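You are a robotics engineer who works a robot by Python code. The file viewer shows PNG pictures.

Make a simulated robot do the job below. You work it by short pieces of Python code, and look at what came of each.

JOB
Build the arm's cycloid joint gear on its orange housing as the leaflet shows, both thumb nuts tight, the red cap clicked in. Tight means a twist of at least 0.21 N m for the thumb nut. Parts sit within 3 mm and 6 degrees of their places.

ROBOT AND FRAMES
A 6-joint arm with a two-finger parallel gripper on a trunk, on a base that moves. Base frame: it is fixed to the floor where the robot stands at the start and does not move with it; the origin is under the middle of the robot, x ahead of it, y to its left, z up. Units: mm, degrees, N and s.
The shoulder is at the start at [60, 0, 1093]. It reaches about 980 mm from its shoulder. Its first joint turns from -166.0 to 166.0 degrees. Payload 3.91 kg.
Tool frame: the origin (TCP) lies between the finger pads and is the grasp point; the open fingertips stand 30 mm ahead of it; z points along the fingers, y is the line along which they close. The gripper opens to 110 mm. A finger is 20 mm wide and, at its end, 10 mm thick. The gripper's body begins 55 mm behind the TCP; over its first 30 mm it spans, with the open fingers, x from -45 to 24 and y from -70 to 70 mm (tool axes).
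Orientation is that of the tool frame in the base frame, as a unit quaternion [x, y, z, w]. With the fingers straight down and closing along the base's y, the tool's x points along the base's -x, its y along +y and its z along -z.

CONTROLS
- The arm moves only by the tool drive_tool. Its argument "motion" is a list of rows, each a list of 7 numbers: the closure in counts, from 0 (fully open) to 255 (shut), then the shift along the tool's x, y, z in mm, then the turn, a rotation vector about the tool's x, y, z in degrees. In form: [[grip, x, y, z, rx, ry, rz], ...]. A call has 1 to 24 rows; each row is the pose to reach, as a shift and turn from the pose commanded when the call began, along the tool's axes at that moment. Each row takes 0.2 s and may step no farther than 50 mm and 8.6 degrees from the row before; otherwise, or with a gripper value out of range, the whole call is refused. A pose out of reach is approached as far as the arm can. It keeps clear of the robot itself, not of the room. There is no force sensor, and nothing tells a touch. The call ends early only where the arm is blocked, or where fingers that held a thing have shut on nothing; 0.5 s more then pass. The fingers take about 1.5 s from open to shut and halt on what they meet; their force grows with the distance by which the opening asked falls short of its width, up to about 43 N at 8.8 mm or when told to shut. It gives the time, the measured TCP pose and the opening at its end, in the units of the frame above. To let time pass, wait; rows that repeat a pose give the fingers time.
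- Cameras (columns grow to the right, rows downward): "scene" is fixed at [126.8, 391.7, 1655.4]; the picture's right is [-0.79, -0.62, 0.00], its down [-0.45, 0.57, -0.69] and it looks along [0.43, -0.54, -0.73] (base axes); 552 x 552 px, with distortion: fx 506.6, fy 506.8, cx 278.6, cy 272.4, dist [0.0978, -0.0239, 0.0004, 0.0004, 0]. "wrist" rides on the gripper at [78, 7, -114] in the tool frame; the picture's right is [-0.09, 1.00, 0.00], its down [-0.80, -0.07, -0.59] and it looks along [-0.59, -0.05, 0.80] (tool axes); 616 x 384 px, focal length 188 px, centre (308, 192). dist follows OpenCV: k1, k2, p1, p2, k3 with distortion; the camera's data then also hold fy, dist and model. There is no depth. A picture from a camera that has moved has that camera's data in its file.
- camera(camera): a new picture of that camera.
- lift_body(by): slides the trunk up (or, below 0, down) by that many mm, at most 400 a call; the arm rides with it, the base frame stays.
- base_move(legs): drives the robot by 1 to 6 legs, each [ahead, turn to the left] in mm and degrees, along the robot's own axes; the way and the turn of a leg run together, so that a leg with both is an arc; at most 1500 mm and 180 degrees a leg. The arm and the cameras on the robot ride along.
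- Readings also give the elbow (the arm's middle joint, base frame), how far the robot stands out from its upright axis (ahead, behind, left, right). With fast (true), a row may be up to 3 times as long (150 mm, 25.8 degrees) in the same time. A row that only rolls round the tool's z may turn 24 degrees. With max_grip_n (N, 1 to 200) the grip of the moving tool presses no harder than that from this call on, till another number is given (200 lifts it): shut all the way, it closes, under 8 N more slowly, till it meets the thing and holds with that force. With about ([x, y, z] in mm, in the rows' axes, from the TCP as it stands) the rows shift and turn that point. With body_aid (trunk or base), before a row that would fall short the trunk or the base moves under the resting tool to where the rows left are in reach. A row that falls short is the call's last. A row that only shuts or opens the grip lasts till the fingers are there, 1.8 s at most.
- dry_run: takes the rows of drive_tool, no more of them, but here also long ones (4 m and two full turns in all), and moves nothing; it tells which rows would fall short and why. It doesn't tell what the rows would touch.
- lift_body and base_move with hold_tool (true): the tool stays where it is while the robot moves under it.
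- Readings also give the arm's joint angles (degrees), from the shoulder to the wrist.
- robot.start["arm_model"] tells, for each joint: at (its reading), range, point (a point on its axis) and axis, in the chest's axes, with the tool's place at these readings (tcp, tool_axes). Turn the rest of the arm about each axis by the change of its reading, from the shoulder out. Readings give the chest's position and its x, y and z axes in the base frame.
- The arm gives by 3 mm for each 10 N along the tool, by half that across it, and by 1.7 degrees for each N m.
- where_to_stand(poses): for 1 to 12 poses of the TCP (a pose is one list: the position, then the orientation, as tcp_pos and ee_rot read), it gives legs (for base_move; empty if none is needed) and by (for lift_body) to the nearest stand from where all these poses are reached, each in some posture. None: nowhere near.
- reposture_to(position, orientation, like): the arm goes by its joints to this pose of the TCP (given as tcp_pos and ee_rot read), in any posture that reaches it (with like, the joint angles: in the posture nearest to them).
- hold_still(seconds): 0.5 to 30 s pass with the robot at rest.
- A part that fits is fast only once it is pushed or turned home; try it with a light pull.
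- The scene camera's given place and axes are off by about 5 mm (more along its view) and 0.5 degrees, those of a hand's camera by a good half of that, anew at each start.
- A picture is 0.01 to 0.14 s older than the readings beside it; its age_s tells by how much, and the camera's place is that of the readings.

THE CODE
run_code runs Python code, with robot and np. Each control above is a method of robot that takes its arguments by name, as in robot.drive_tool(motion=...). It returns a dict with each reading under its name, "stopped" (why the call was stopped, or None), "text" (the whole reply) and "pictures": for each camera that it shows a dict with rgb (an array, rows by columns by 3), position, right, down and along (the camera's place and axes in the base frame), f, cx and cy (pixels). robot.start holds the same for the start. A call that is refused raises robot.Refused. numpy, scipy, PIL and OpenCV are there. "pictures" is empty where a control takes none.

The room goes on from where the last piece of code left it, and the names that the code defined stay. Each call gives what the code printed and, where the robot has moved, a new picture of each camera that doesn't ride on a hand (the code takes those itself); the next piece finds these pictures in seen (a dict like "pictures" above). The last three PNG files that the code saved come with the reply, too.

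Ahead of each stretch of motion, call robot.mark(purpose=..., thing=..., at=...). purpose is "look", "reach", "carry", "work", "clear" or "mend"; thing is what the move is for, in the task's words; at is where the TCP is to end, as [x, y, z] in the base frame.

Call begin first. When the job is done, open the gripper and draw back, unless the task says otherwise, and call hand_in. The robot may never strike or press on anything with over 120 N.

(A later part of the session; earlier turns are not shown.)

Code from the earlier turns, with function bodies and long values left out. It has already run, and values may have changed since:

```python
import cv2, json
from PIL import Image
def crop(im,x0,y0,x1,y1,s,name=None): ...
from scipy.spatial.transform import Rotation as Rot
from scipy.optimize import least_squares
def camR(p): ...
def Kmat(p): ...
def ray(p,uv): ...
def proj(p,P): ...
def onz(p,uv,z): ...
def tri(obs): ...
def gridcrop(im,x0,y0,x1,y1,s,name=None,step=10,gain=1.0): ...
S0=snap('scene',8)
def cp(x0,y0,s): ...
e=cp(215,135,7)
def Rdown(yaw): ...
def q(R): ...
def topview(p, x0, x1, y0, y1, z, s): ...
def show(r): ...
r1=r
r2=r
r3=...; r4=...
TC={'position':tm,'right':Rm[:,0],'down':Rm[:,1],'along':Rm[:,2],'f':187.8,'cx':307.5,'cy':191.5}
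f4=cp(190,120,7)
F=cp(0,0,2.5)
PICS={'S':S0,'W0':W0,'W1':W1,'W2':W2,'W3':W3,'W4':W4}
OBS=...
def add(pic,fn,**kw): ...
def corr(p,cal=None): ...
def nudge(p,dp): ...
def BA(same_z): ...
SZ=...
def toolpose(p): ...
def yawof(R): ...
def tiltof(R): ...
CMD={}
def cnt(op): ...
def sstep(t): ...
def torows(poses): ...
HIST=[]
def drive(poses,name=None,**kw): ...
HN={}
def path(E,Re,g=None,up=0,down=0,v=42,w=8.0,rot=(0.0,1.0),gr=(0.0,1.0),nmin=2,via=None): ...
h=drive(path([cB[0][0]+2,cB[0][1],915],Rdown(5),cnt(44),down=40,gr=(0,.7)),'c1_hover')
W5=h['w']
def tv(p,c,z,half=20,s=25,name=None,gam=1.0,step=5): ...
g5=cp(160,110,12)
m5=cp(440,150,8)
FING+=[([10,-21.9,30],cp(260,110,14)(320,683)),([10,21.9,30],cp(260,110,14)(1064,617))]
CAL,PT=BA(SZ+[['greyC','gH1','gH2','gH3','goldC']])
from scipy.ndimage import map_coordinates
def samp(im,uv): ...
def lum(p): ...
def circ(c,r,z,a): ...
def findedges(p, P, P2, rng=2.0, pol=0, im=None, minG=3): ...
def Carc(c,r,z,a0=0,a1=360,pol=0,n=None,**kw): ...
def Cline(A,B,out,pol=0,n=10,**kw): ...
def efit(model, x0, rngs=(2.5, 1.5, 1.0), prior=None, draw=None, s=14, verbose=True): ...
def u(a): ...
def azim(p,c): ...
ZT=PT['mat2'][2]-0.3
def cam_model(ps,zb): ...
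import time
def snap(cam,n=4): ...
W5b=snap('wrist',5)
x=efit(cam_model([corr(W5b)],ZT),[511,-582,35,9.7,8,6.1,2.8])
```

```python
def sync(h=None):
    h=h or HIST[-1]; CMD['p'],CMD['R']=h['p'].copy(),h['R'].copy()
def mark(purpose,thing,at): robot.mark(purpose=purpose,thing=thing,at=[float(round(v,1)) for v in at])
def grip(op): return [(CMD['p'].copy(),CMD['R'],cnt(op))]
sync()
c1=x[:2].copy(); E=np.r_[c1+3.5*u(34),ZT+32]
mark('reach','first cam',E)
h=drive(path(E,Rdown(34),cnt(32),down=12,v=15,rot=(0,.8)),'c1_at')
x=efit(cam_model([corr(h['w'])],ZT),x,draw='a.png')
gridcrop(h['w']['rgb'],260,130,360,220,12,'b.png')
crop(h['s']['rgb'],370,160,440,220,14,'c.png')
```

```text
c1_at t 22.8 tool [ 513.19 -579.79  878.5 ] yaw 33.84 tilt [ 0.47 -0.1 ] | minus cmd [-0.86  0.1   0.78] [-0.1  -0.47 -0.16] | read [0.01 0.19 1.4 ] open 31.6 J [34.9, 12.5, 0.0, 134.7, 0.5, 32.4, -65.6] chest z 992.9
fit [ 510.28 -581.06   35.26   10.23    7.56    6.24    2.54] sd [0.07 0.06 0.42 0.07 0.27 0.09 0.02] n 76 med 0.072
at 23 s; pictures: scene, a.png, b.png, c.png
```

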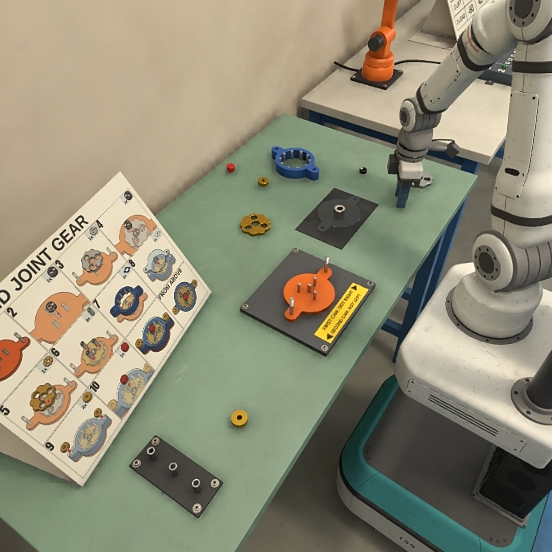

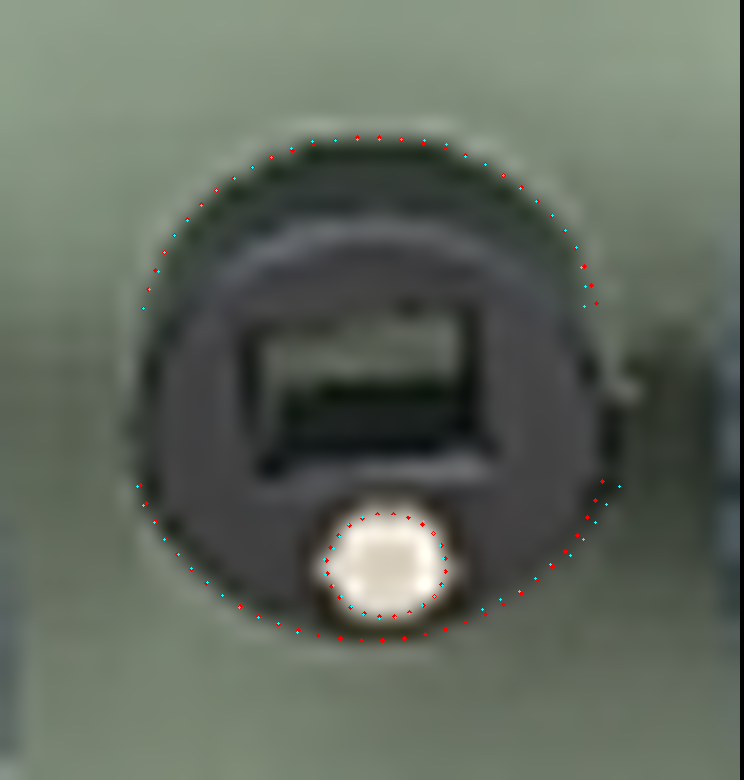

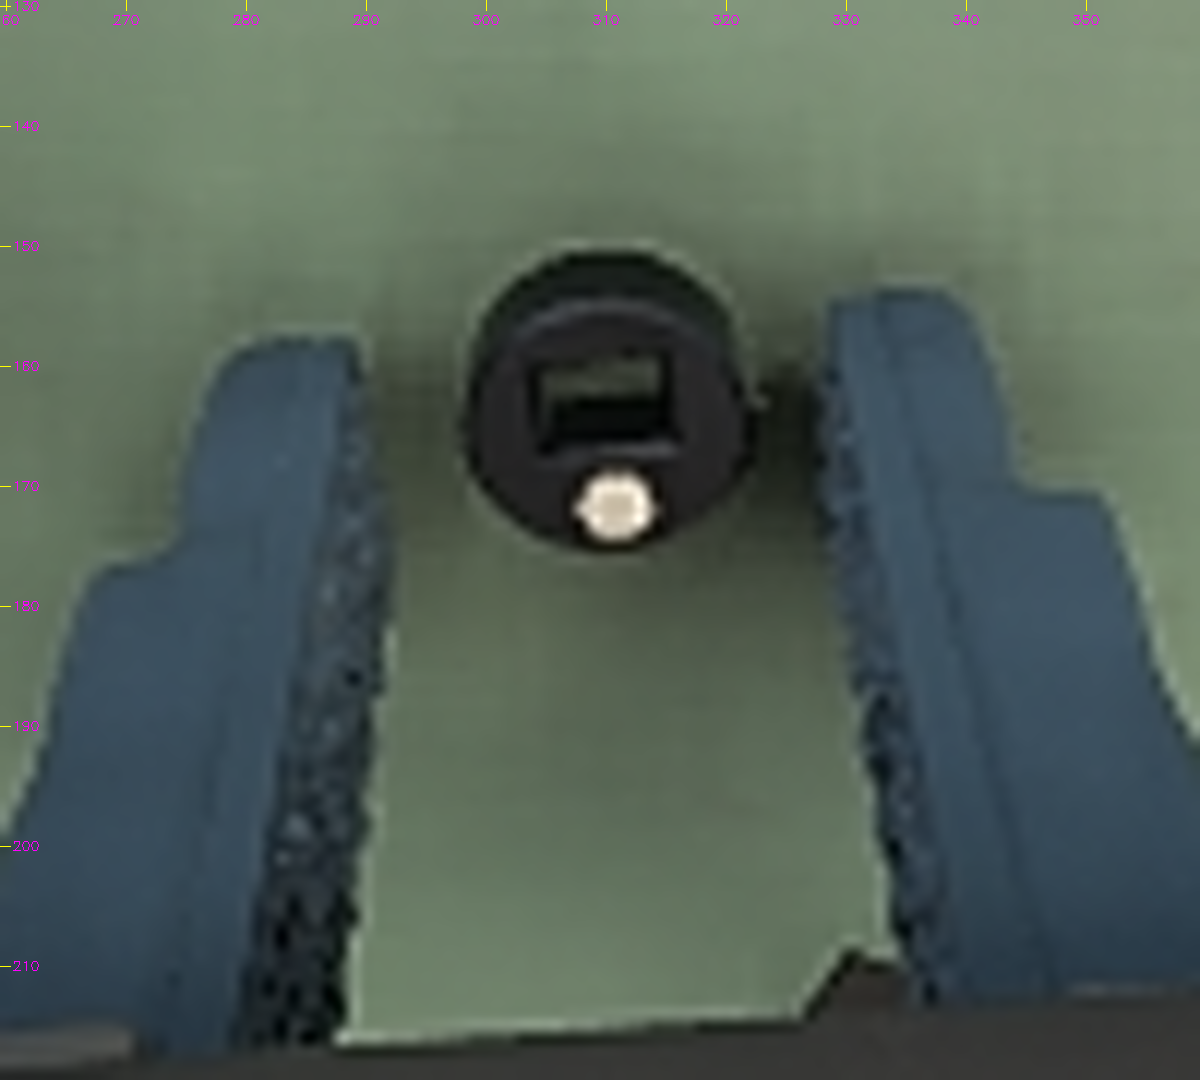

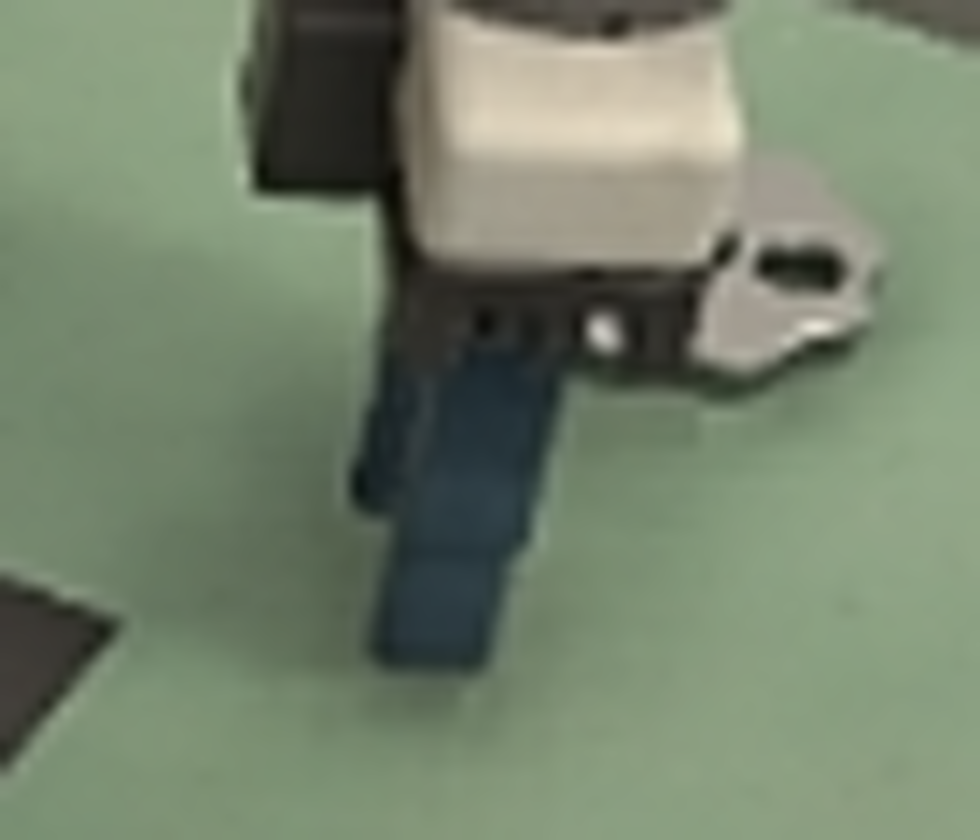

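```python
h=drive(grip(0),'c1_grip',max_grip_n=25)
x=efit(cam_model([corr(h['w'])],ZT),x)
gridcrop(h['w']['rgb'],270,135,350,195,14,'b.png')
if 16<h['r']['opening']<22:
    sync()
    HC=np.mean([PT[k][:2] for k in('pinR','pinN','pinF')],0); HA=-85.0
    E=np.r_[HC+5.3*u(HA),948]
    ps=path(E,Rdown(HA-1),up=120,down=50,rot=(0.03,.97))
    print(len(ps),[tuple(np.round(p[0][1:])) for p in ps])
    mark('carry','first cam',np.r_[E[:2],899])
    h=drive(ps,'c1_over')
    crop(h['w']['rgb'],0,0,616,384,2.5,'w.png')
    gridcrop(h['w']['rgb'],220,40,400,220,9,'a.png')
```

```text
c1_grip t 24.2 tool [ 514.28 -581.52  879.52] yaw 33.81 tilt [0.15 0.05] | minus cmd [ 0.23 -1.63  1.8 ] [ 0.05 -0.15 -0.19] | read [-1.18  1.52  0.38] open 18.8 J [35.0, 12.6, 0.0, 134.5, 0.4, 32.8, -65.5] chest z 992.7
fit [ 512.78 -582.73   33.6    10.48    7.05    6.22    2.57] sd [0.09 0.06 0.4  0.08 0.34 0.11 0.02] n 76 med 0.073
18 [(np.float64(-581.0), np.float64(901.0)), (np.float64(-567.0), np.float64(933.0)), (np.float64(-546.0), np.float64(949.0)), (np.float64(-523.0), np.float64(959.0)), (np.float64(-497.0), np.float64(967.0)), (np.float64(-470.0), np.float64(973.0)), (np.float64(-442.0), np.float64(977.0)), (np.float64(-413.0), np.float64(981.0)), (np.float64(-384.0), np.float64(983.0)), (np.float64(-355.0), np.float64(984.0)), (np.float64(-326.0), np.float64(985.0)), (np.float64(-298.0), np.float64(984.0)), (np.float64(-271.0), np.float64(983.0)), (np.float64(-245.0), np.float64(980.0)), (np.float64(-222.0), np.float64(976.0)), (np.float64(-202.0), np.float64(969.0)), (np.float64(-191.0), np.float64(959.0)), (np.float64(-189.0), np.float64(948.0))]
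c1_over t 28.2 tool [ 509.34 -186.22  946.97] yaw -86.05 tilt [-0.31 -0.12] | minus cmd [ 3.02  3.13 -1.03] [-0.12  0.31 -0.05] | read [-2.24 -0.78 -0.57] open 19.0 J [-31.2, 5.6, 0.0, 129.5, 0.1, 45.2, 120.9] chest z 992.7
at 28 s; pictures: scene, b.png, w.png, a.png
```

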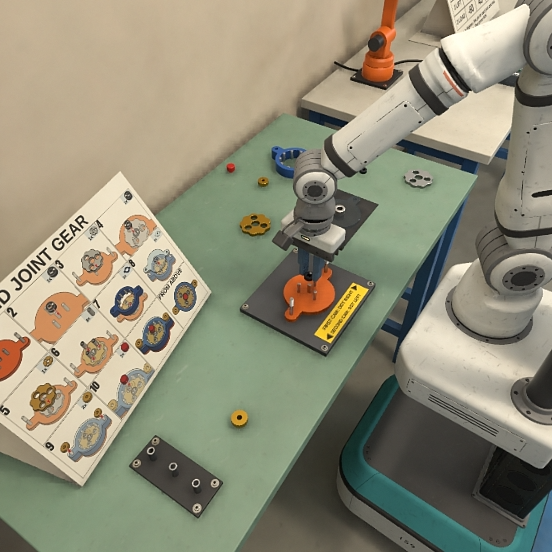

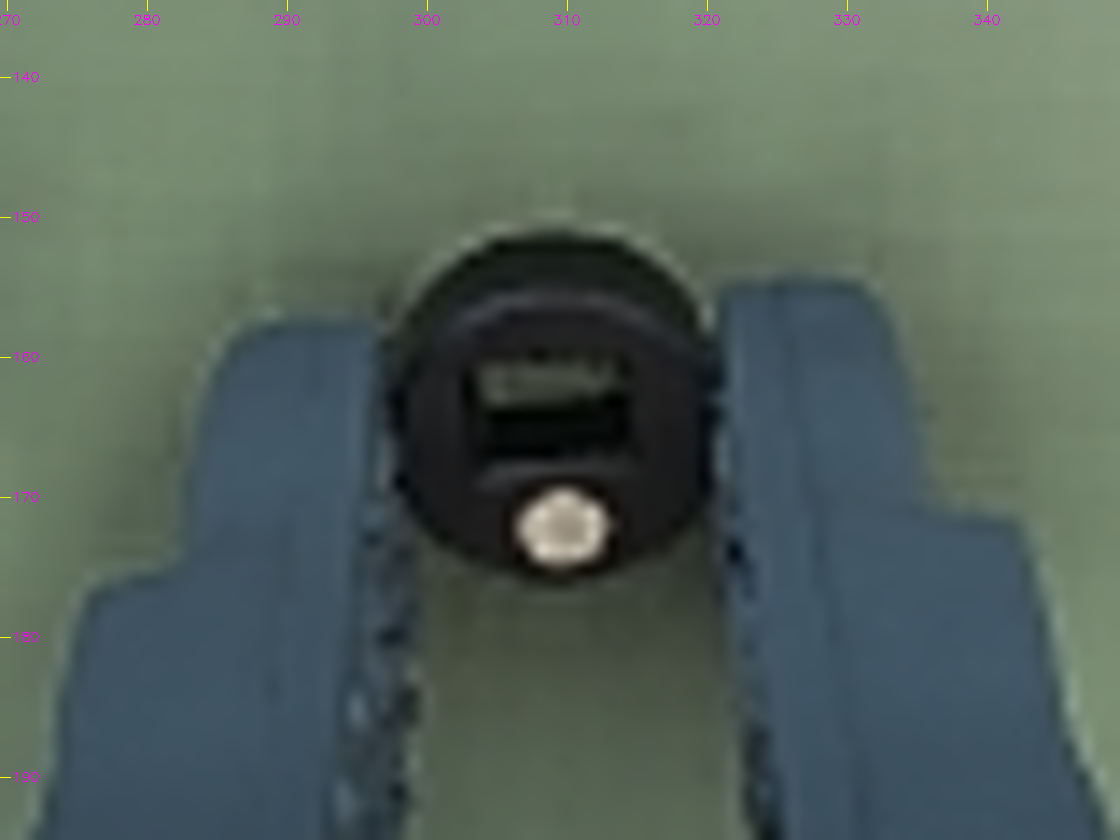

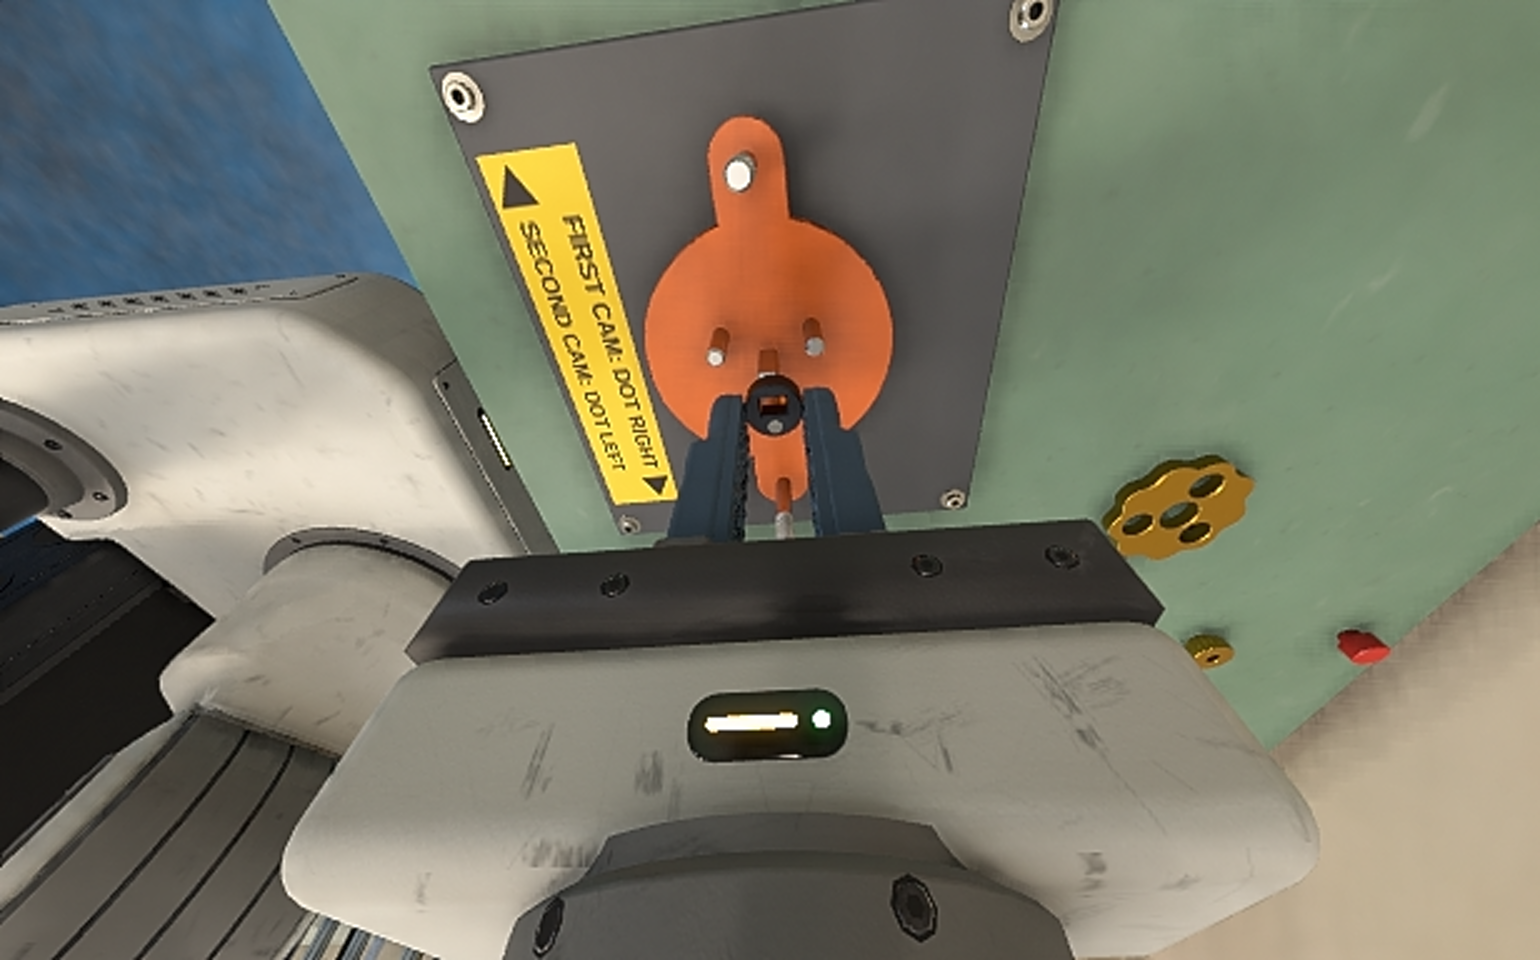

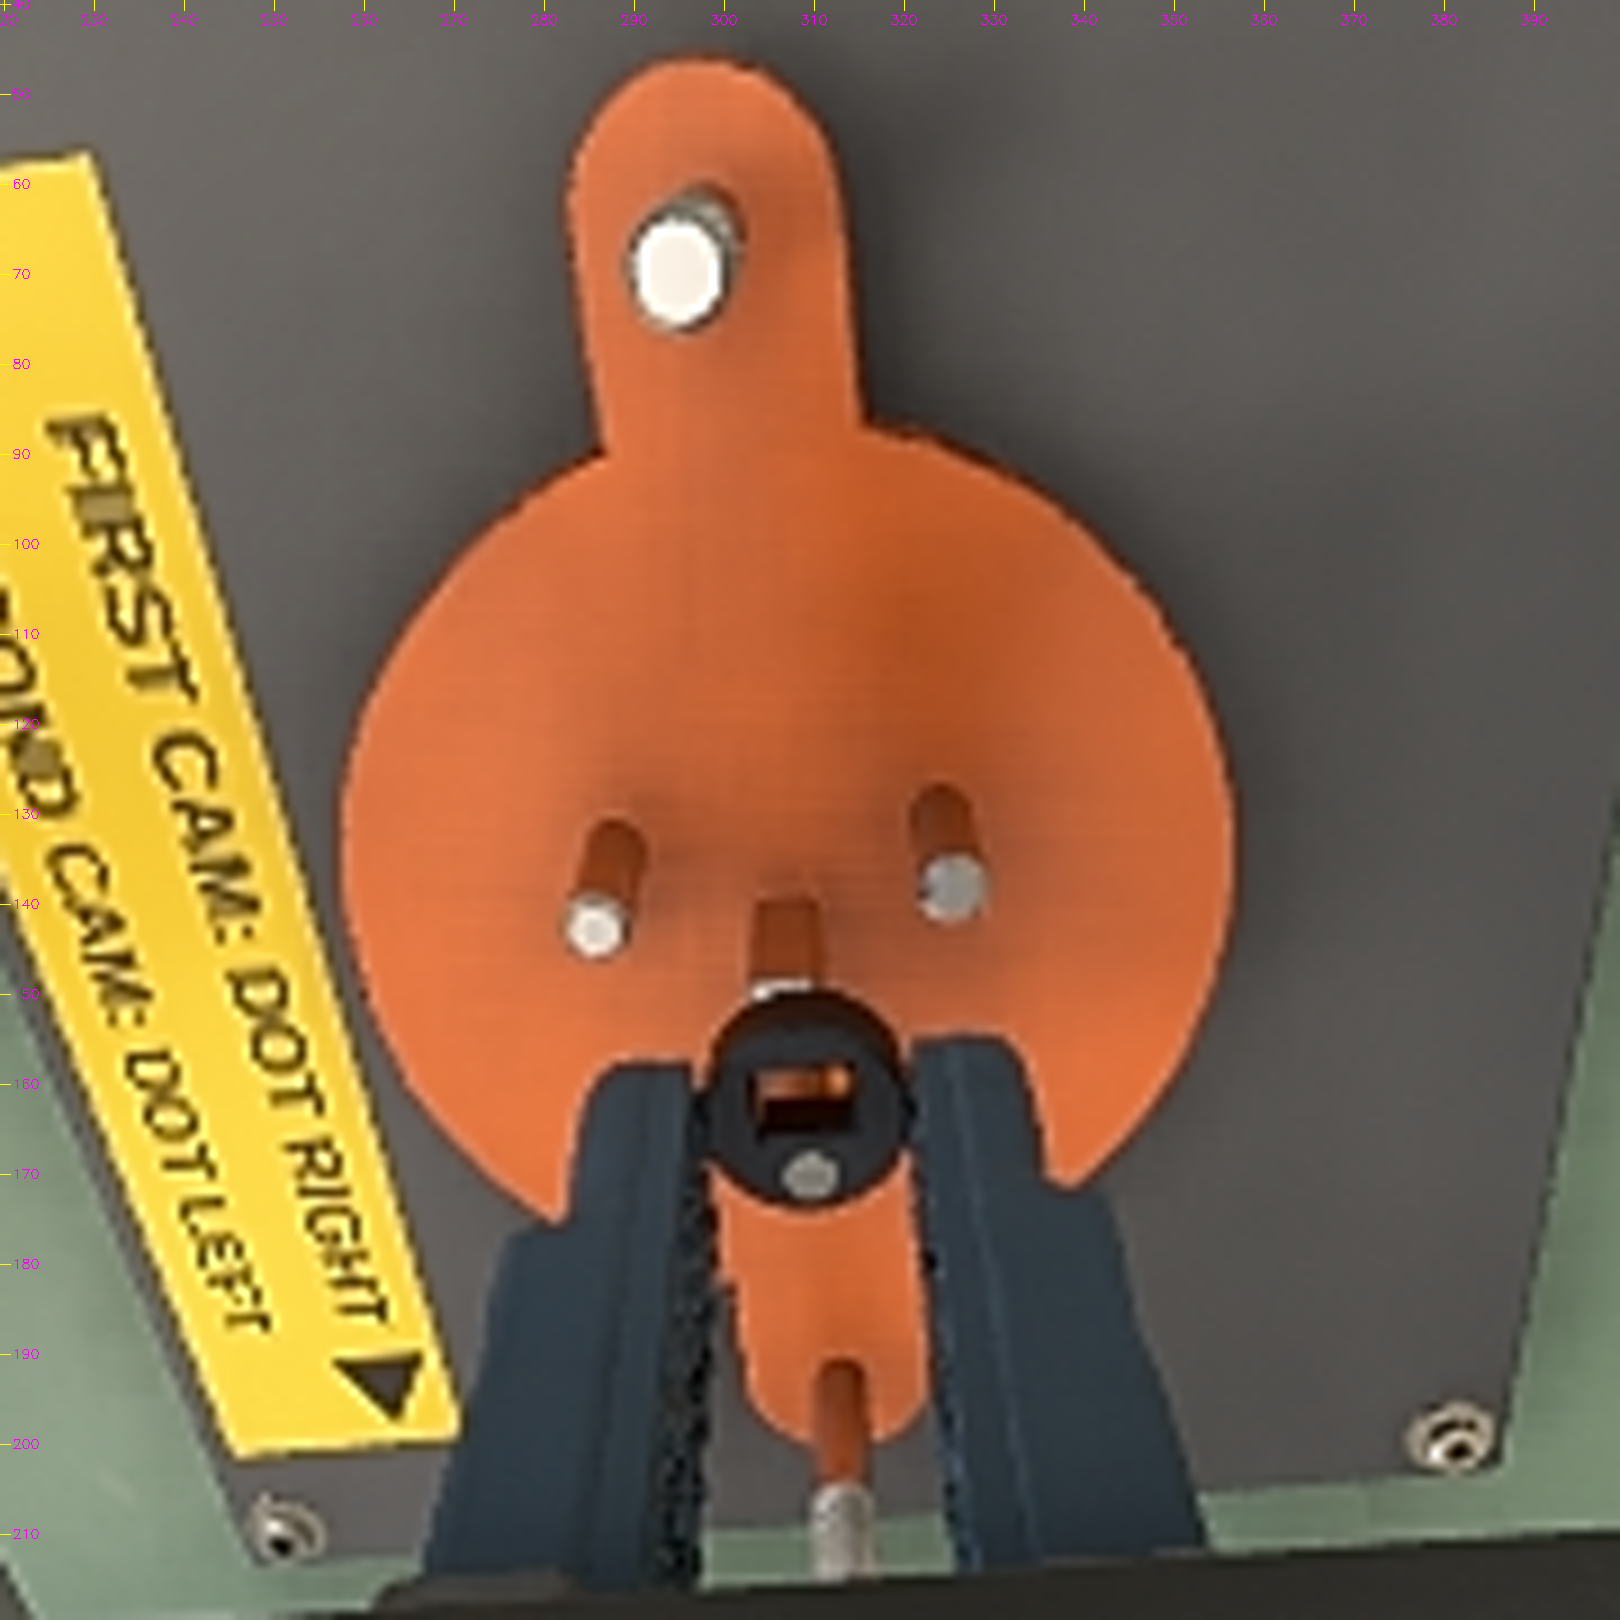

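```python
W6=h['w']
A=crop(255*(HN['c1_grip']['w']['rgb']/255)**.6,285,142,335,185,16); B=crop(255*(W6['rgb']/255)**.6,285,142,335,185,16)
Image.fromarray(np.hstack([A,B])).save('a.png')
S6=snap('scene',10)
gridcrop(255*(S6['rgb']/255)**.7,280,240,345,325,14,'b.png')
for k in HIST: print(k['name'],k['r']['tcp_pos'],k['r']['ee_rot'],k['p'],k['w']['k'])
W6b=snap('wrist',8); print(np.abs(W6b['rgb']-W6['rgb'])[145:180,295:325].max(), W6b['position'],W6['position'])
```

```text
Traceback (most recent call last):
  File "code19", line 7, in <module>
    for k in HIST: print(k['name'],k['r']['tcp_pos'],k['r']['ee_rot'],k['p'],k['w']['k'])
                                                                             ~~~~~~^^^^^
KeyError: 'k'
at 28 s; pictures: a.png, b.png
```

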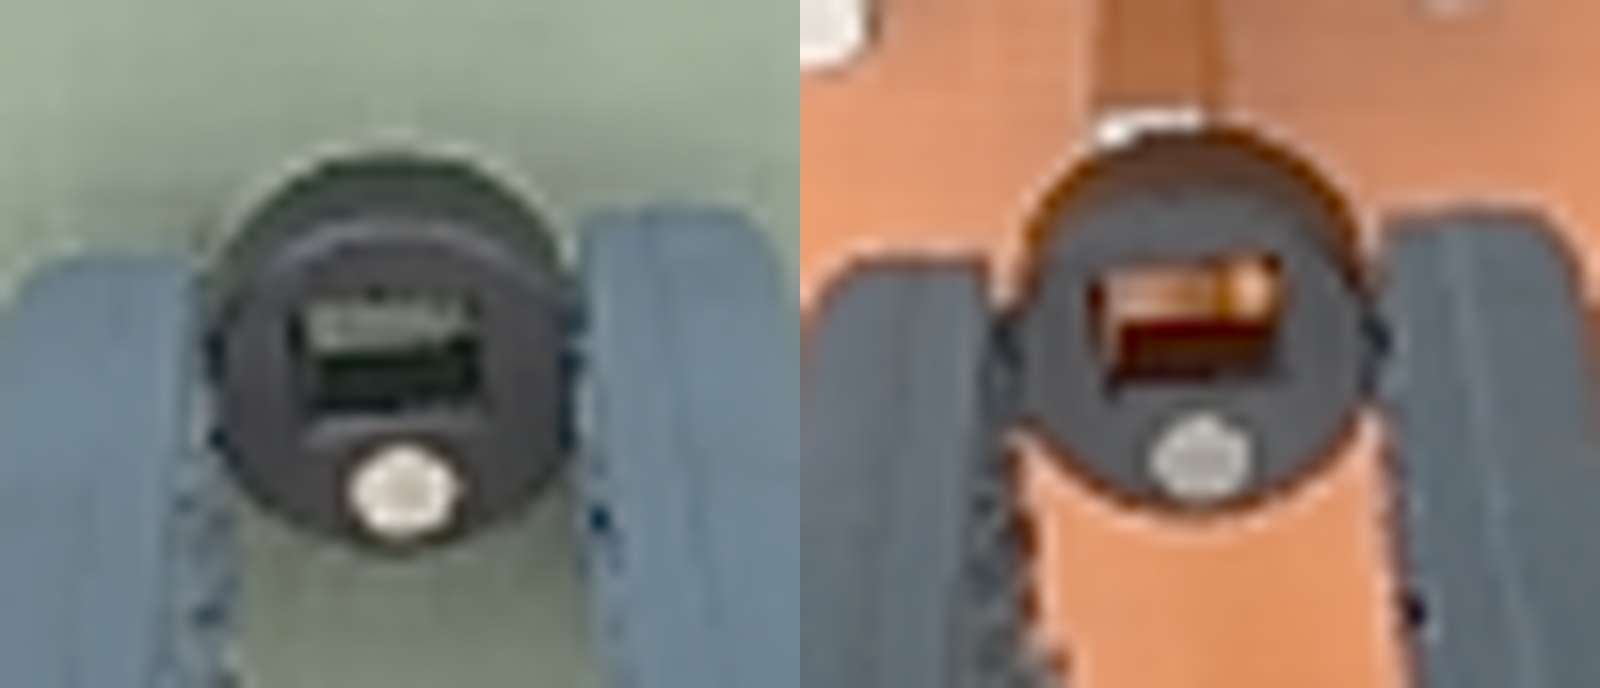

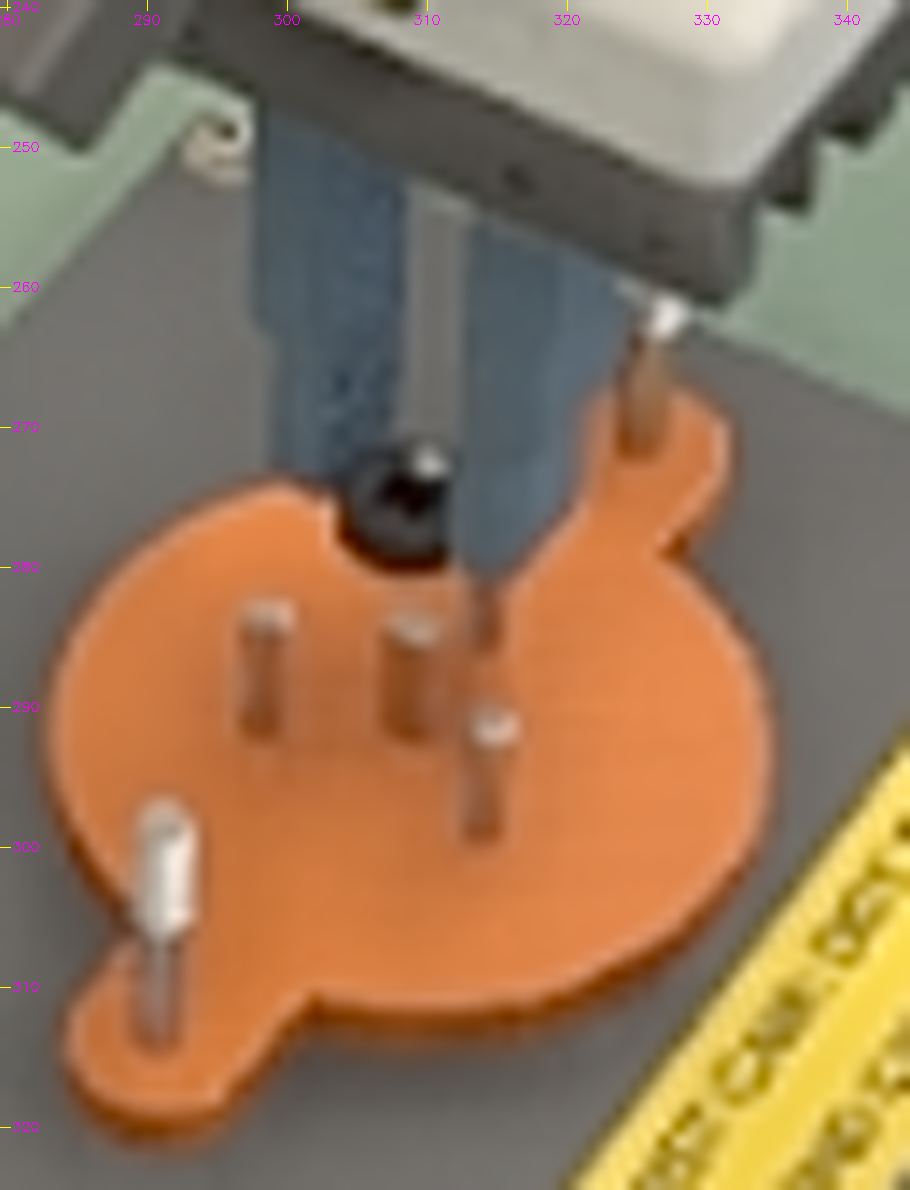

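```python
for k in HIST: print(k['name'],k['r']['tcp_pos'],k['r']['ee_rot'],k['p'])
PICS['W6']=W6; w6=cp(220,40,9)
add('W6',w6,lab1=(236,1459),lab2=(463,1432),lab4=(91,150),pinN=(595,930),pinF=(954,887),studL=(679,270),hsR=(282,1541),hsFR=(1457,1449))
add('W6',F,lab3=(475,156),hsL=(458,96),hsFL=(1036,11),goldC=(1179,514))
import inspect
def BA(same_z):
    names=sorted({o[0] for o in OBS if sum(1 for x in OBS if x[0]==o[0])>1})
    X0=np.array([tri([(corr(PICS[p]),uv) for k,p,uv in OBS if k==n])[0] for n in names])
    wp=[k for k in PICS if k!='S']
    by={p:([names.index(k) for k,pp,uv in OBS if pp==p and k in names],np.array([uv for k,pp,uv in OBS if pp==p and k in names])) for p in PICS}
    def res(x,full=False):
        cal=x[:12]; dp=x[12:12+6*len(wp)].reshape(-1,6); X=x[12+6*len(wp):].reshape(-1,3)
        out=[];dbg={}
        for p,(ii,uv) in by.items():
            if not ii: continue
            c=corr(PICS[p],cal)
            if p!='S':
                d_=dp[wp.index(p)]; c=corr(nudge(PICS[p],d_),cal)
                tp,tR=toolpose(nudge(PICS[p],d_)); rr=READ[p]
                out.append((tp-rr['tcp_pos'])/.7); out.append(Rot.from_matrix(tR@Rot.from_quat(rr['ee_rot']).as_matrix().T).as_rotvec(degrees=True)/.15)
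            e_=proj(c,X[ii])-uv; dbg[p]=round(float(np.sqrt((e_**2).mean())),2); out.append(e_.ravel()/0.25)
        out.append(((proj(corr(TC,cal),[f[0] for f in FING])-[f[1] for f in FING])/[0.3,0.6]).ravel())
        out.append(cal/np.array([2,2,2,.25,.25,.25,4,4,8,.4,.4,.4]))
        out.append((dp/np.array([1,1,1,.2,.2,.2])).ravel())
        for g in same_z:
            z=X[[names.index(k) for k in g],2]; out.append((z-z.mean())/0.2)
        return dbg if full else np.concatenate(out)
    s=least_squares(res,np.r_[CAL,np.zeros(6*len(wp)),X0.ravel()],loss='soft_l1',f_scale=2)
    sd=np.sqrt(np.diag(np.linalg.inv(s.jac.T@s.jac)))
    print('cal',s.x[:12],'\nsd',sd[:12]); print(res(s.x,True)); print(s.x[12:12+6*len(wp)].reshape(-1,6))
    return s.x[:12],dict(zip(names,s.x[12+6*len(wp):].reshape(-1,3))),dict(zip(wp,s.x[12:12+6*len(wp)].reshape(-1,6)))
READ={'W0':robot.start,'W1':r1,'W2':r2,'W3':r3,'W4':r4,'W5':HN['c1_hover']['r'],'W6':HN['c1_over']['r']}
t0=time.time()
CAL,PT,DP=BA(SZ+[['greyC','gH1','gH2','gH3','goldC']])
for k,v in PT.items(): print(k,v)
print(time.time()-t0)
```

```text
c1_hover [511.4, -581.4, 915.1] [-0.046, 0.999, 0.001, -0.001] [ 512.31 -580.38  913.97]
c1_at [513.2, -579.6, 879.9] [-0.29, 0.957, -0.001, 0.005] [ 513.19 -579.79  878.5 ]
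c1_grip [513.1, -580.0, 879.9] [-0.291, 0.957, 0.0, 0.002] [ 514.28 -581.52  879.52]
c1_over [507.1, -187.0, 946.4] [0.683, 0.73, -0.003, -0.002] [ 509.34 -186.22  946.97]
cal [-1.44 -1.84 -0.33 -0.28 -0.12  0.16 -2.18  0.78 14.01 -0.11  0.03  0.04] 
sd [0.23 0.33 0.37 0.08 0.07 0.08 1.84 1.97 2.13 0.11 0.09 0.09]
{'S': 0.18, 'W0': 0.37, 'W1': 0.43, 'W2': 0.22, 'W3': 0.19, 'W4': 0.16, 'W5': 0.11, 'W6': 0.24}
[[-0.57  0.31  0.59  0.05 -0.    0.03]
 [-1.05 -0.62 -0.56 -0.04 -0.11 -0.01]
 [-0.01  0.32 -0.12 -0.07 -0.02  0.1 ]
 [ 0.31 -0.39  0.35 -0.04  0.07  0.03]
 [-0.64  0.21 -0.25  0.05 -0.01  0.12]
 [-0.5   0.25  1.39 -0.09  0.11 -0.2 ]
 [-1.28 -0.63 -1.2  -0.04 -0.02 -0.07]]
covC [ 602.42 -442.19  869.06]
dotB [ 514.9  -578.91  855.44]
gH1 [ 500.05 -690.75  855.28]
gH2 [ 525.28 -663.5   855.24]
gH3 [ 536.39 -699.22  855.3 ]
goldC [ 736.78 -289.21  855.18]
greyC [ 520.61 -684.44  855.32]
hsFL [588.2  -81.14 860.63]
hsFR [ 604.17 -272.83  860.66]
hsL [406.12 -96.7  860.88]
hsR [ 423.29 -288.43  860.8 ]
lab1 [ 417.75 -273.2   858.66]
lab2 [ 454.27 -269.67  858.68]
lab3 [ 403.64 -112.85  858.57]
lab4 [ 440.22 -109.63  858.73]
mat1 [ 548.46 -535.48  847.63]
mat2 [ 532.31 -347.23  847.63]
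mat3 [ 656.57 -336.64  847.65]
mat4 [ 671.72 -525.15  847.61]
nutA [438.33 106.71 861.04]
pinC [ 505.6  -183.55  889.89]
pinCb [ 505.73 -184.49  867.99]
pinF [ 522.91 -172.11  890.81]
pinN [ 485.84 -175.46  890.88]
pinR [ 506.98 -205.97  890.77]
rol1 [414.19 229.05 876.61]
rol2 [459.09 233.   876.59]
rol3 [503.97 236.92 876.56]
rs1 [400.25 206.82 854.41]
rs2 [396.9  248.43 854.38]
rs3 [521.78 217.29 854.42]
studL [ 499.51 -116.94  913.34]
studLb [ 500.   -116.27  868.02]
studR [ 511.08 -252.32  913.37]
studRb [ 511.87 -251.36  868.  ]
tabcorner [ 408.8  -792.28  847.31]
3.153796434402466
at 28 s; pictures: none, as the robot has not moved
```

```python
ZT=847.3; ZH=868.0; HC=np.array([505.5,-184.3]); HA=-85.0
RH=Rot.from_euler('z',HA,degrees=True).as_matrix(); OH=np.r_[HC,ZH]
def H2W(P): return np.array(P,float)@RH.T+OH
def W2H(P): return (np.array(P,float)-OH)@RH
def inH(p):
    o=dict(p); o['position']=W2H(p['position']); o['right'],o['down'],o['along']=(RH.T@camR(p)).T; return o
def boxpts(x0,x1,y0,y1,z0,z1): return np.array([[x,y,z] for x in(x0,x1) for y in(y0,y1) for z in(z0,z1)],float)
def gmask(op,held=None,dil=3):
    m=np.zeros((384,616),np.uint8); tc=corr(TC)
    L=[]
    for s_ in(-1,1):
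        L+=[boxpts(-10,10,s_*op/2,s_*(op/2+10),5,30),boxpts(-10.5,10.5,s_*op/2,s_*(op/2+16),-55,8),boxpts(-12,12,s_*op/2,s_*(op/2+20),-60,-35)]
    if held is not None: L+=held
    for B in L: cv2.fillConvexPoly(m,cv2.convexHull(np.round(proj(tc,B)).astype(np.int32)),1)
    cv2.fillPoly(m,[np.array([[186,223],[438,207],[468,240],[470,253],[530,330],[530,384],[110,384],[110,340],[162,262]],np.int32)],1)
    m=cv2.dilate(m,np.ones((2*dil+1,2*dil+1),np.uint8)); m[:3]=1;m[-3:]=1;m[:,:3]=1;m[:,-3:]=1
    return m
def cyl(c,r,z0,z1): a=np.arange(0,360,15); return np.vstack([circ(c,r,z0,a),circ(c,r,z1,a)])
def mk(p):
    m=p.get('occ')
    def f(uv):
        Hh,Ww=p['rgb'].shape[:2]; i=np.round(uv).astype(int); ok=(i[:,0]>2)&(i[:,0]<Ww-3)&(i[:,1]>2)&(i[:,1]<Hh-3)
        if m is not None: ok&=m[np.clip(i[:,1],0,Hh-1),np.clip(i[:,0],0,Ww-1)]==0
        return ok
    return f
_pf={}
from scipy.ndimage import spline_filter
def samp(im,uv):
    k=id(im)
    if k not in _pf: _pf[k]=(im,spline_filter(im,3,mode='nearest'))
    return map_coordinates(_pf[k][1],[uv[...,1],uv[...,0]],order=3,mode='nearest',prefilter=False)
_lm={}
def lum(p):
    k=id(p['rgb'])
    if k not in _lm: _lm[k]=(p['rgb'],p['rgb']@np.array([.299,.587,.114]),p['rgb'][...,0]-p['rgb'][...,2])
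    return _lm[k][1]
def rmb(p): lum(p); return _lm[id(p['rgb'])][2]
GN=['R','er','sd','lx0','lx1','ly0','ly1','zl','px0','px1','py0','py1','zt']
G=dict(R=52,er=13,sd=68,lx0=-80.5,lx1=80.5,ly0=-95.3,ly1=-58.5,zl=-9.4,px0=-104,px1=104,py0=-99,py1=99,zt=-20.7)
def static_curves(p,g,orange=True,p0=None):
    o=[];m=mk(p);c=(p0 or p)['position']
    x0,x1,y0,y1,z=[g[k] for k in('lx0','lx1','ly0','ly1','zl')]
    o+=[Cline([x0+4,y0,z],[x1-4,y0,z],[0,-1,0],-1,24,mask=m,minG=30),Cline([x0+4,y1,z],[x1-4,y1,z],[0,1,0],-1,24,mask=m,minG=30),Cline([x0,y0+4,z],[x0,y1-4,z],[-1,0,0],-1,10,mask=m,minG=30),Cline([x1,y0+4,z],[x1,y1-4,z],[1,0,0],-1,10,mask=m,minG=30)]
    x0,x1,y0,y1=[g[k] for k in('px0','px1','py0','py1')]; zz=lambda vis:g['zt'] if vis else g['zl']-.4
    for A,B,out,dd in[([x0+8,y0],[x1-8,y0],[0,-1,0],-99-c[1]),([x0+16,y1],[x1-16,y1],[0,1,0],c[1]-99),([x0,y0+16],[x0,y1-16],[-1,0,0],-104-c[0]),([x1,y0+16],[x1,y1-16],[1,0,0],c[0]-104)]:
        o.append(Cline(A+[zz(dd>0)],B+[zz(dd>0)],out,1,24,mask=m,minG=15,w=.7))
    if orange:
        o+=[Carc([0,0],g['R'],0,18,162,-1,36,mask=m,minG=12),Carc([0,0],g['R'],0,198,342,-1,36,mask=m,minG=12),Carc([g['sd'],0],g['er'],0,-90,90,-1,12,mask=m,minG=12),Carc([-g['sd'],0],g['er'],0,90,270,-1,12,mask=m,minG=12)]
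    return [(p,cv) for cv in o]
VP={}
for k in ['W0','W2','W3','W4','W6']:
    VP[k]=inH(corr(nudge(PICS[k],DP[k]))); VP[k]['occ']=gmask(READ[k]['opening'],[cyl([4,0],11,24,33)] if k=='W6' else None)
VP['S']=inH(corr(S0))
def joint(x):
    g=dict(zip(GN,x)); o=[]
    for i,k in enumerate(VP): o+=static_curves(nudge(VP[k],x[len(GN)+6*i:][:6]),g,p0=VP[k])
    return o
x0=np.r_[[G[k] for k in GN],np.zeros(6*len(VP))]
xs=efit(joint,x0,prior=np.r_[np.full(len(GN),5),np.tile([.5,.5,.5,.08,.08,.08],len(VP))],verbose=False,draw='a.png')
G.update(zip(GN,xs)); print({k:round(float(v),2) for k,v in G.items()}); print(xs[len(GN):].reshape(-1,6))
for i,k in enumerate(VP): VP[k]=nudge(VP[k],xs[len(GN)+6*i:][:6])
im=np.array(Image.open('a.png')); wd=im.shape[1]//2
Image.fromarray(np.vstack([im[:,:wd],im[:,wd:2*wd]])).save('a.png')
```

```text
{'R': 51.95, 'er': 12.93, 'sd': 67.9, 'lx0': -80.22, 'lx1': 79.99, 'ly0': -95.03, 'ly1': -58.66, 'zl': -9.39, 'px0': -104.75, 'px1': 104.3, 'py0': -99.46, 'py1': 99.46, 'zt': -20.86}
[[-0.26  0.07 -0.2  -0.04  0.02  0.06]
 [ 0.24 -0.06  0.   -0.02  0.04  0.03]
 [-0.01  0.02 -0.19  0.    0.02  0.03]
 [-0.2   0.01  0.18  0.    0.02  0.03]
 [-0.47  0.15  0.27  0.    0.02  0.05]
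 [ 0.   -0.1   0.04  0.06  0.   -0.03]]
at 28 s; pictures: a.png
```

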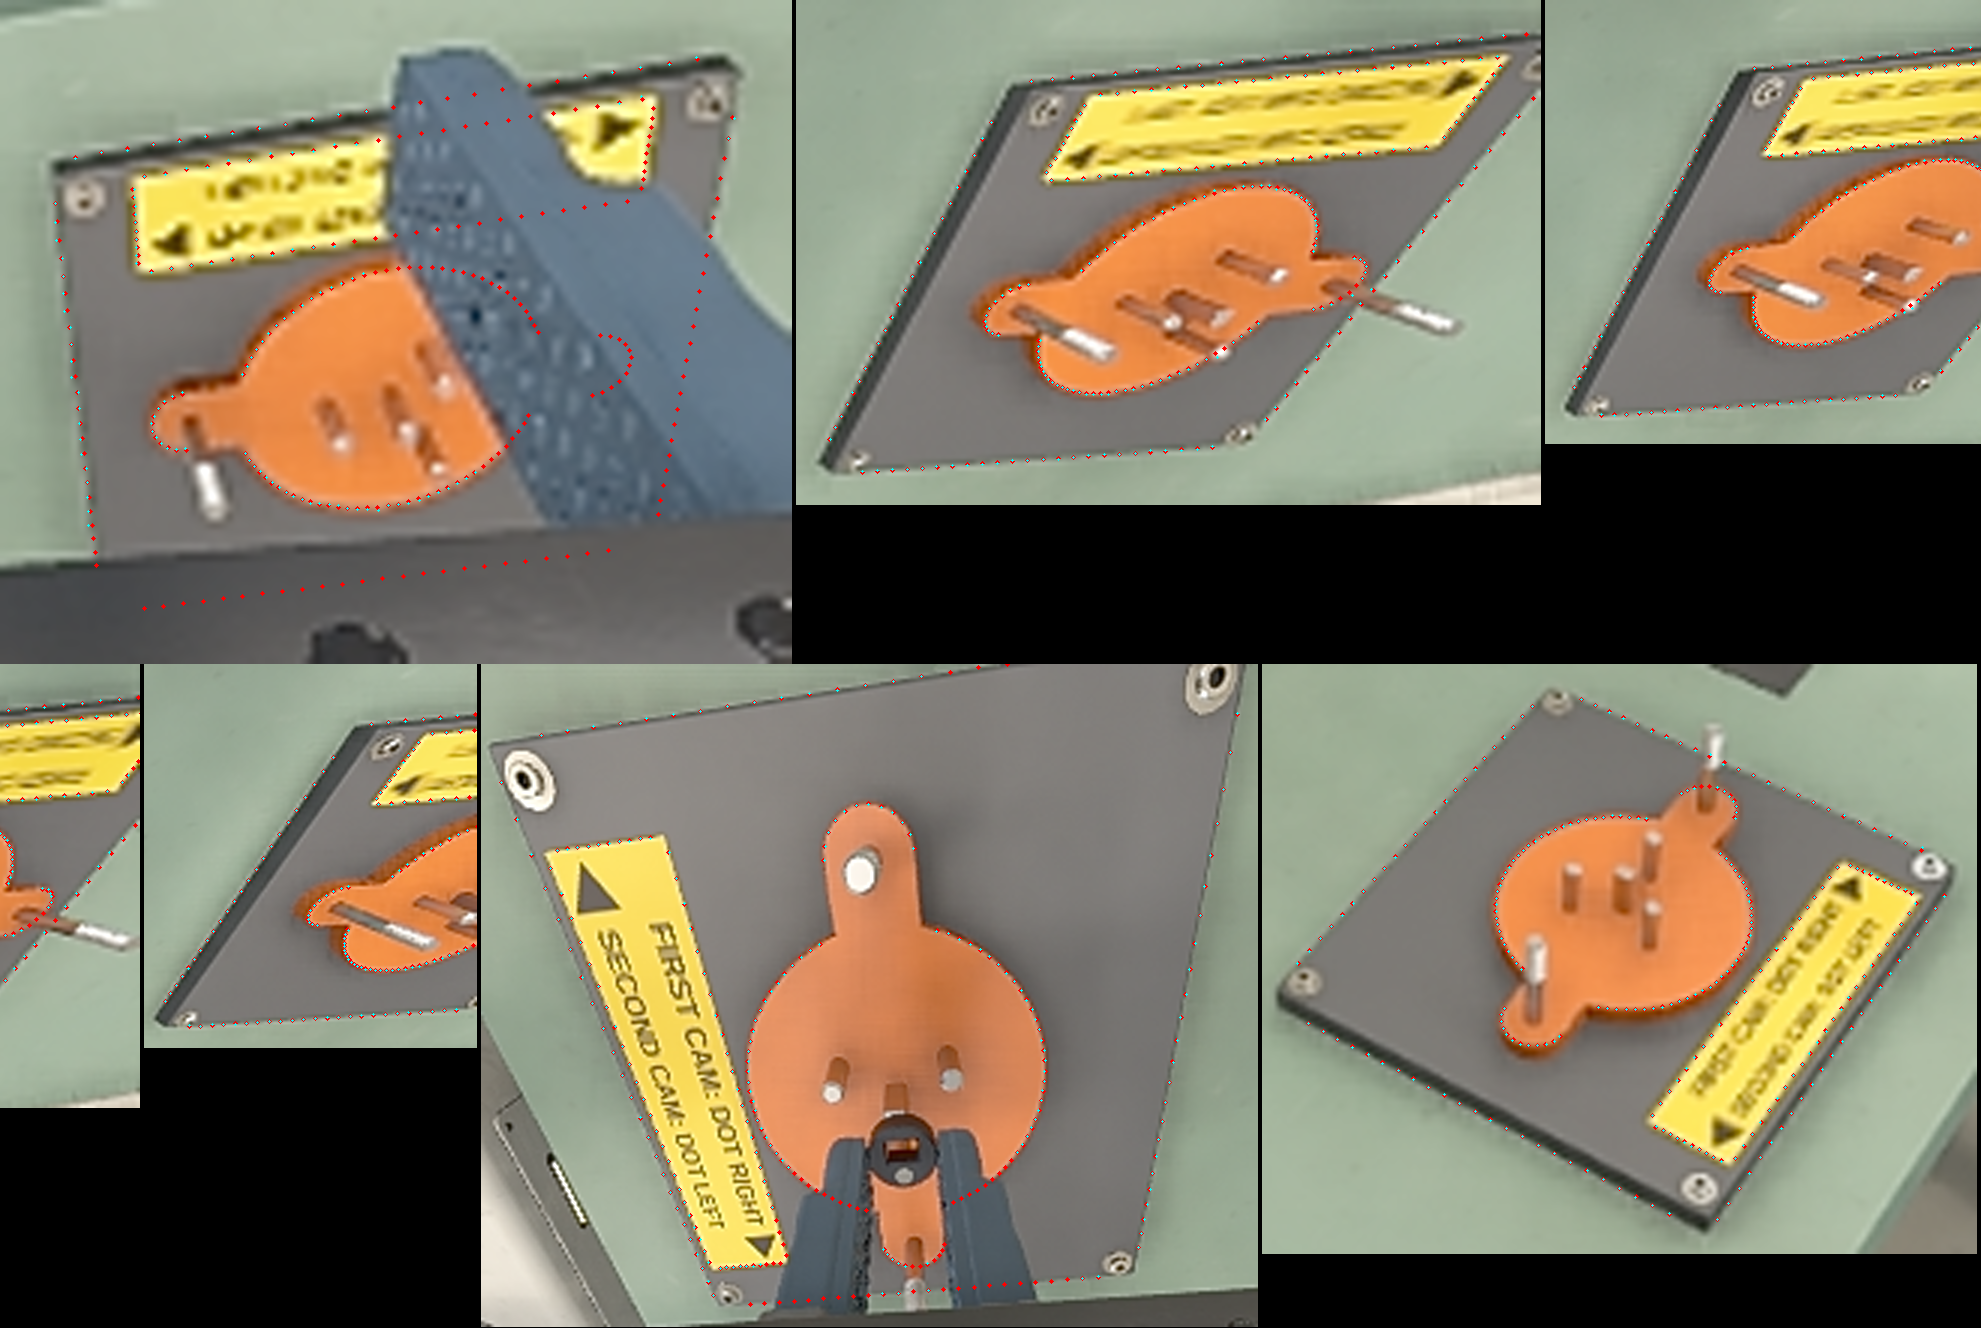

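```python
G.update(R=52,er=12.95,sd=68)
def true_tool(pH):
    tc=corr(TC); R=camR(pH)@camR(tc).T; p=pH['position']-R@tc['position']
    return H2W(p),RH@R
def loc(h,held=None,orange=True,draw=None,extra=None):
    p=inH(corr(h['w'])); p['occ']=gmask(h['r']['opening'],held)
    if extra is not None:
        for B in extra: cv2.fillConvexPoly(p['occ'],cv2.convexHull(np.round(proj(p,B)).astype(np.int32)),1)
    xs=efit(lambda x:static_curves(nudge(p,x),G,orange,p0=p),np.zeros(6),rngs=(4,2,1,1),prior=[2,2,2,.4,.4,.4],draw=draw)
    p=nudge(p,xs); h['cH']=p; h['tp'],h['tR']=true_tool(p)
    print('true tool',h['tp'],'inH',W2H(h['tp']),'yaw %.2f'%yawof(h['tR']),'tilt',tiltof(h['tR']),'minus cmd',h['tp']-h['cp'],'read-true',h['r']['tcp_pos']-h['tp'])
    return p
p6=loc(HN['c1_over'],[cyl([4,0],11,24,33)])
SH=VP['S']
def sceneH(s): o=dict(SH); o['rgb']=s['rgb']; return o
# pins
def pins_m(x): return [(p6,Carc(x[0]*u(a),x[2],x[1],0,360,1,20,im=rmb(p6))) for a in (120,240)]+[(p6,Carc([-68,0],x[4],x[3],0,360,-1,20))]
xp=efit(pins_m,[21.5,22.8,3,45.3,3])
# cam geometry in the tool frame, from the pictures at the grip
def toolcam(w): o=dict(corr(TC)); Fl=np.diag([-1.,1,-1]); o['position']=Fl@o['position']; o['right'],o['down'],o['along']=(Fl@camR(o)).T; o['rgb']=w['rgb']; return o
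for n in ['c1_at','c1_grip','c1_over']:
    tv(toolcam(HN[n]['w']),(-4,0),-24.5,14,22,n+'.png',gam=.55,step=2)
Image.fromarray(np.hstack([np.array(Image.open(n+'.png')) for n in ['c1_at','c1_grip','c1_over']])).save('a.png')
def cam_m2(p,zb,ar=50):
    def m(x):
        c=x[:2];a=x[2];R,hh,rd,r=x[3:7]
        return [(p,Carc(c,R,zb+hh,-ar,ar,1,30,mask=lambda uv:np.linalg.norm(uv-proj(p,np.r_[c+rd*u(a),zb+hh]),axis=1)>5)),(p,Carc(c,R,zb,120,240,1,30)),(p,Carc(c+rd*u(a),r,zb+hh,0,360,-1,24))]
    return m
for n in ['c1_at','c1_grip','c1_over']:
    efit(cam_m2(toolcam(HN[n]['w']),-32.5),[-4,0,0,9.8,8,6,2.55],prior=[9,9,9,.01,.01,5,5])
```

```text
fit [-0.14 -1.17 -0.95  0.01 -0.06  0.  ] sd [0.19 0.2  0.09 0.05 0.05 0.02] n 206 med 0.109
true tool [ 508.2  -186.3   946.11] inH [ 2.23  2.51 78.11] yaw -86.05 tilt [-0.29 -0.18] minus cmd [ 1.88  3.05 -1.89] read-true [-1.1  -0.7   0.29]
fit [21.51 22.12  3.4  44.4   3.11] sd [0.03 0.09 0.02 0.31 0.02] n 60 med 0.082
fit [-3.63  0.72  1.45  9.8   8.    6.12  2.52] sd [0.01 0.02 0.29 0.   0.   0.03 0.02] n 79 med 0.052
fit [-3.08 -0.02 -0.6   9.8   8.    5.91  2.53] sd [0.02 0.02 0.31 0.   0.   0.03 0.02] n 80 med 0.054
fit [-4.86  0.08 -0.93  9.5   8.    5.73  2.42] sd [0.01 0.02 0.29 0.01 0.   0.03 0.02] n 79 med 0.050
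at 28 s; pictures: c1_grip.png, c1_over.png, a.png
```

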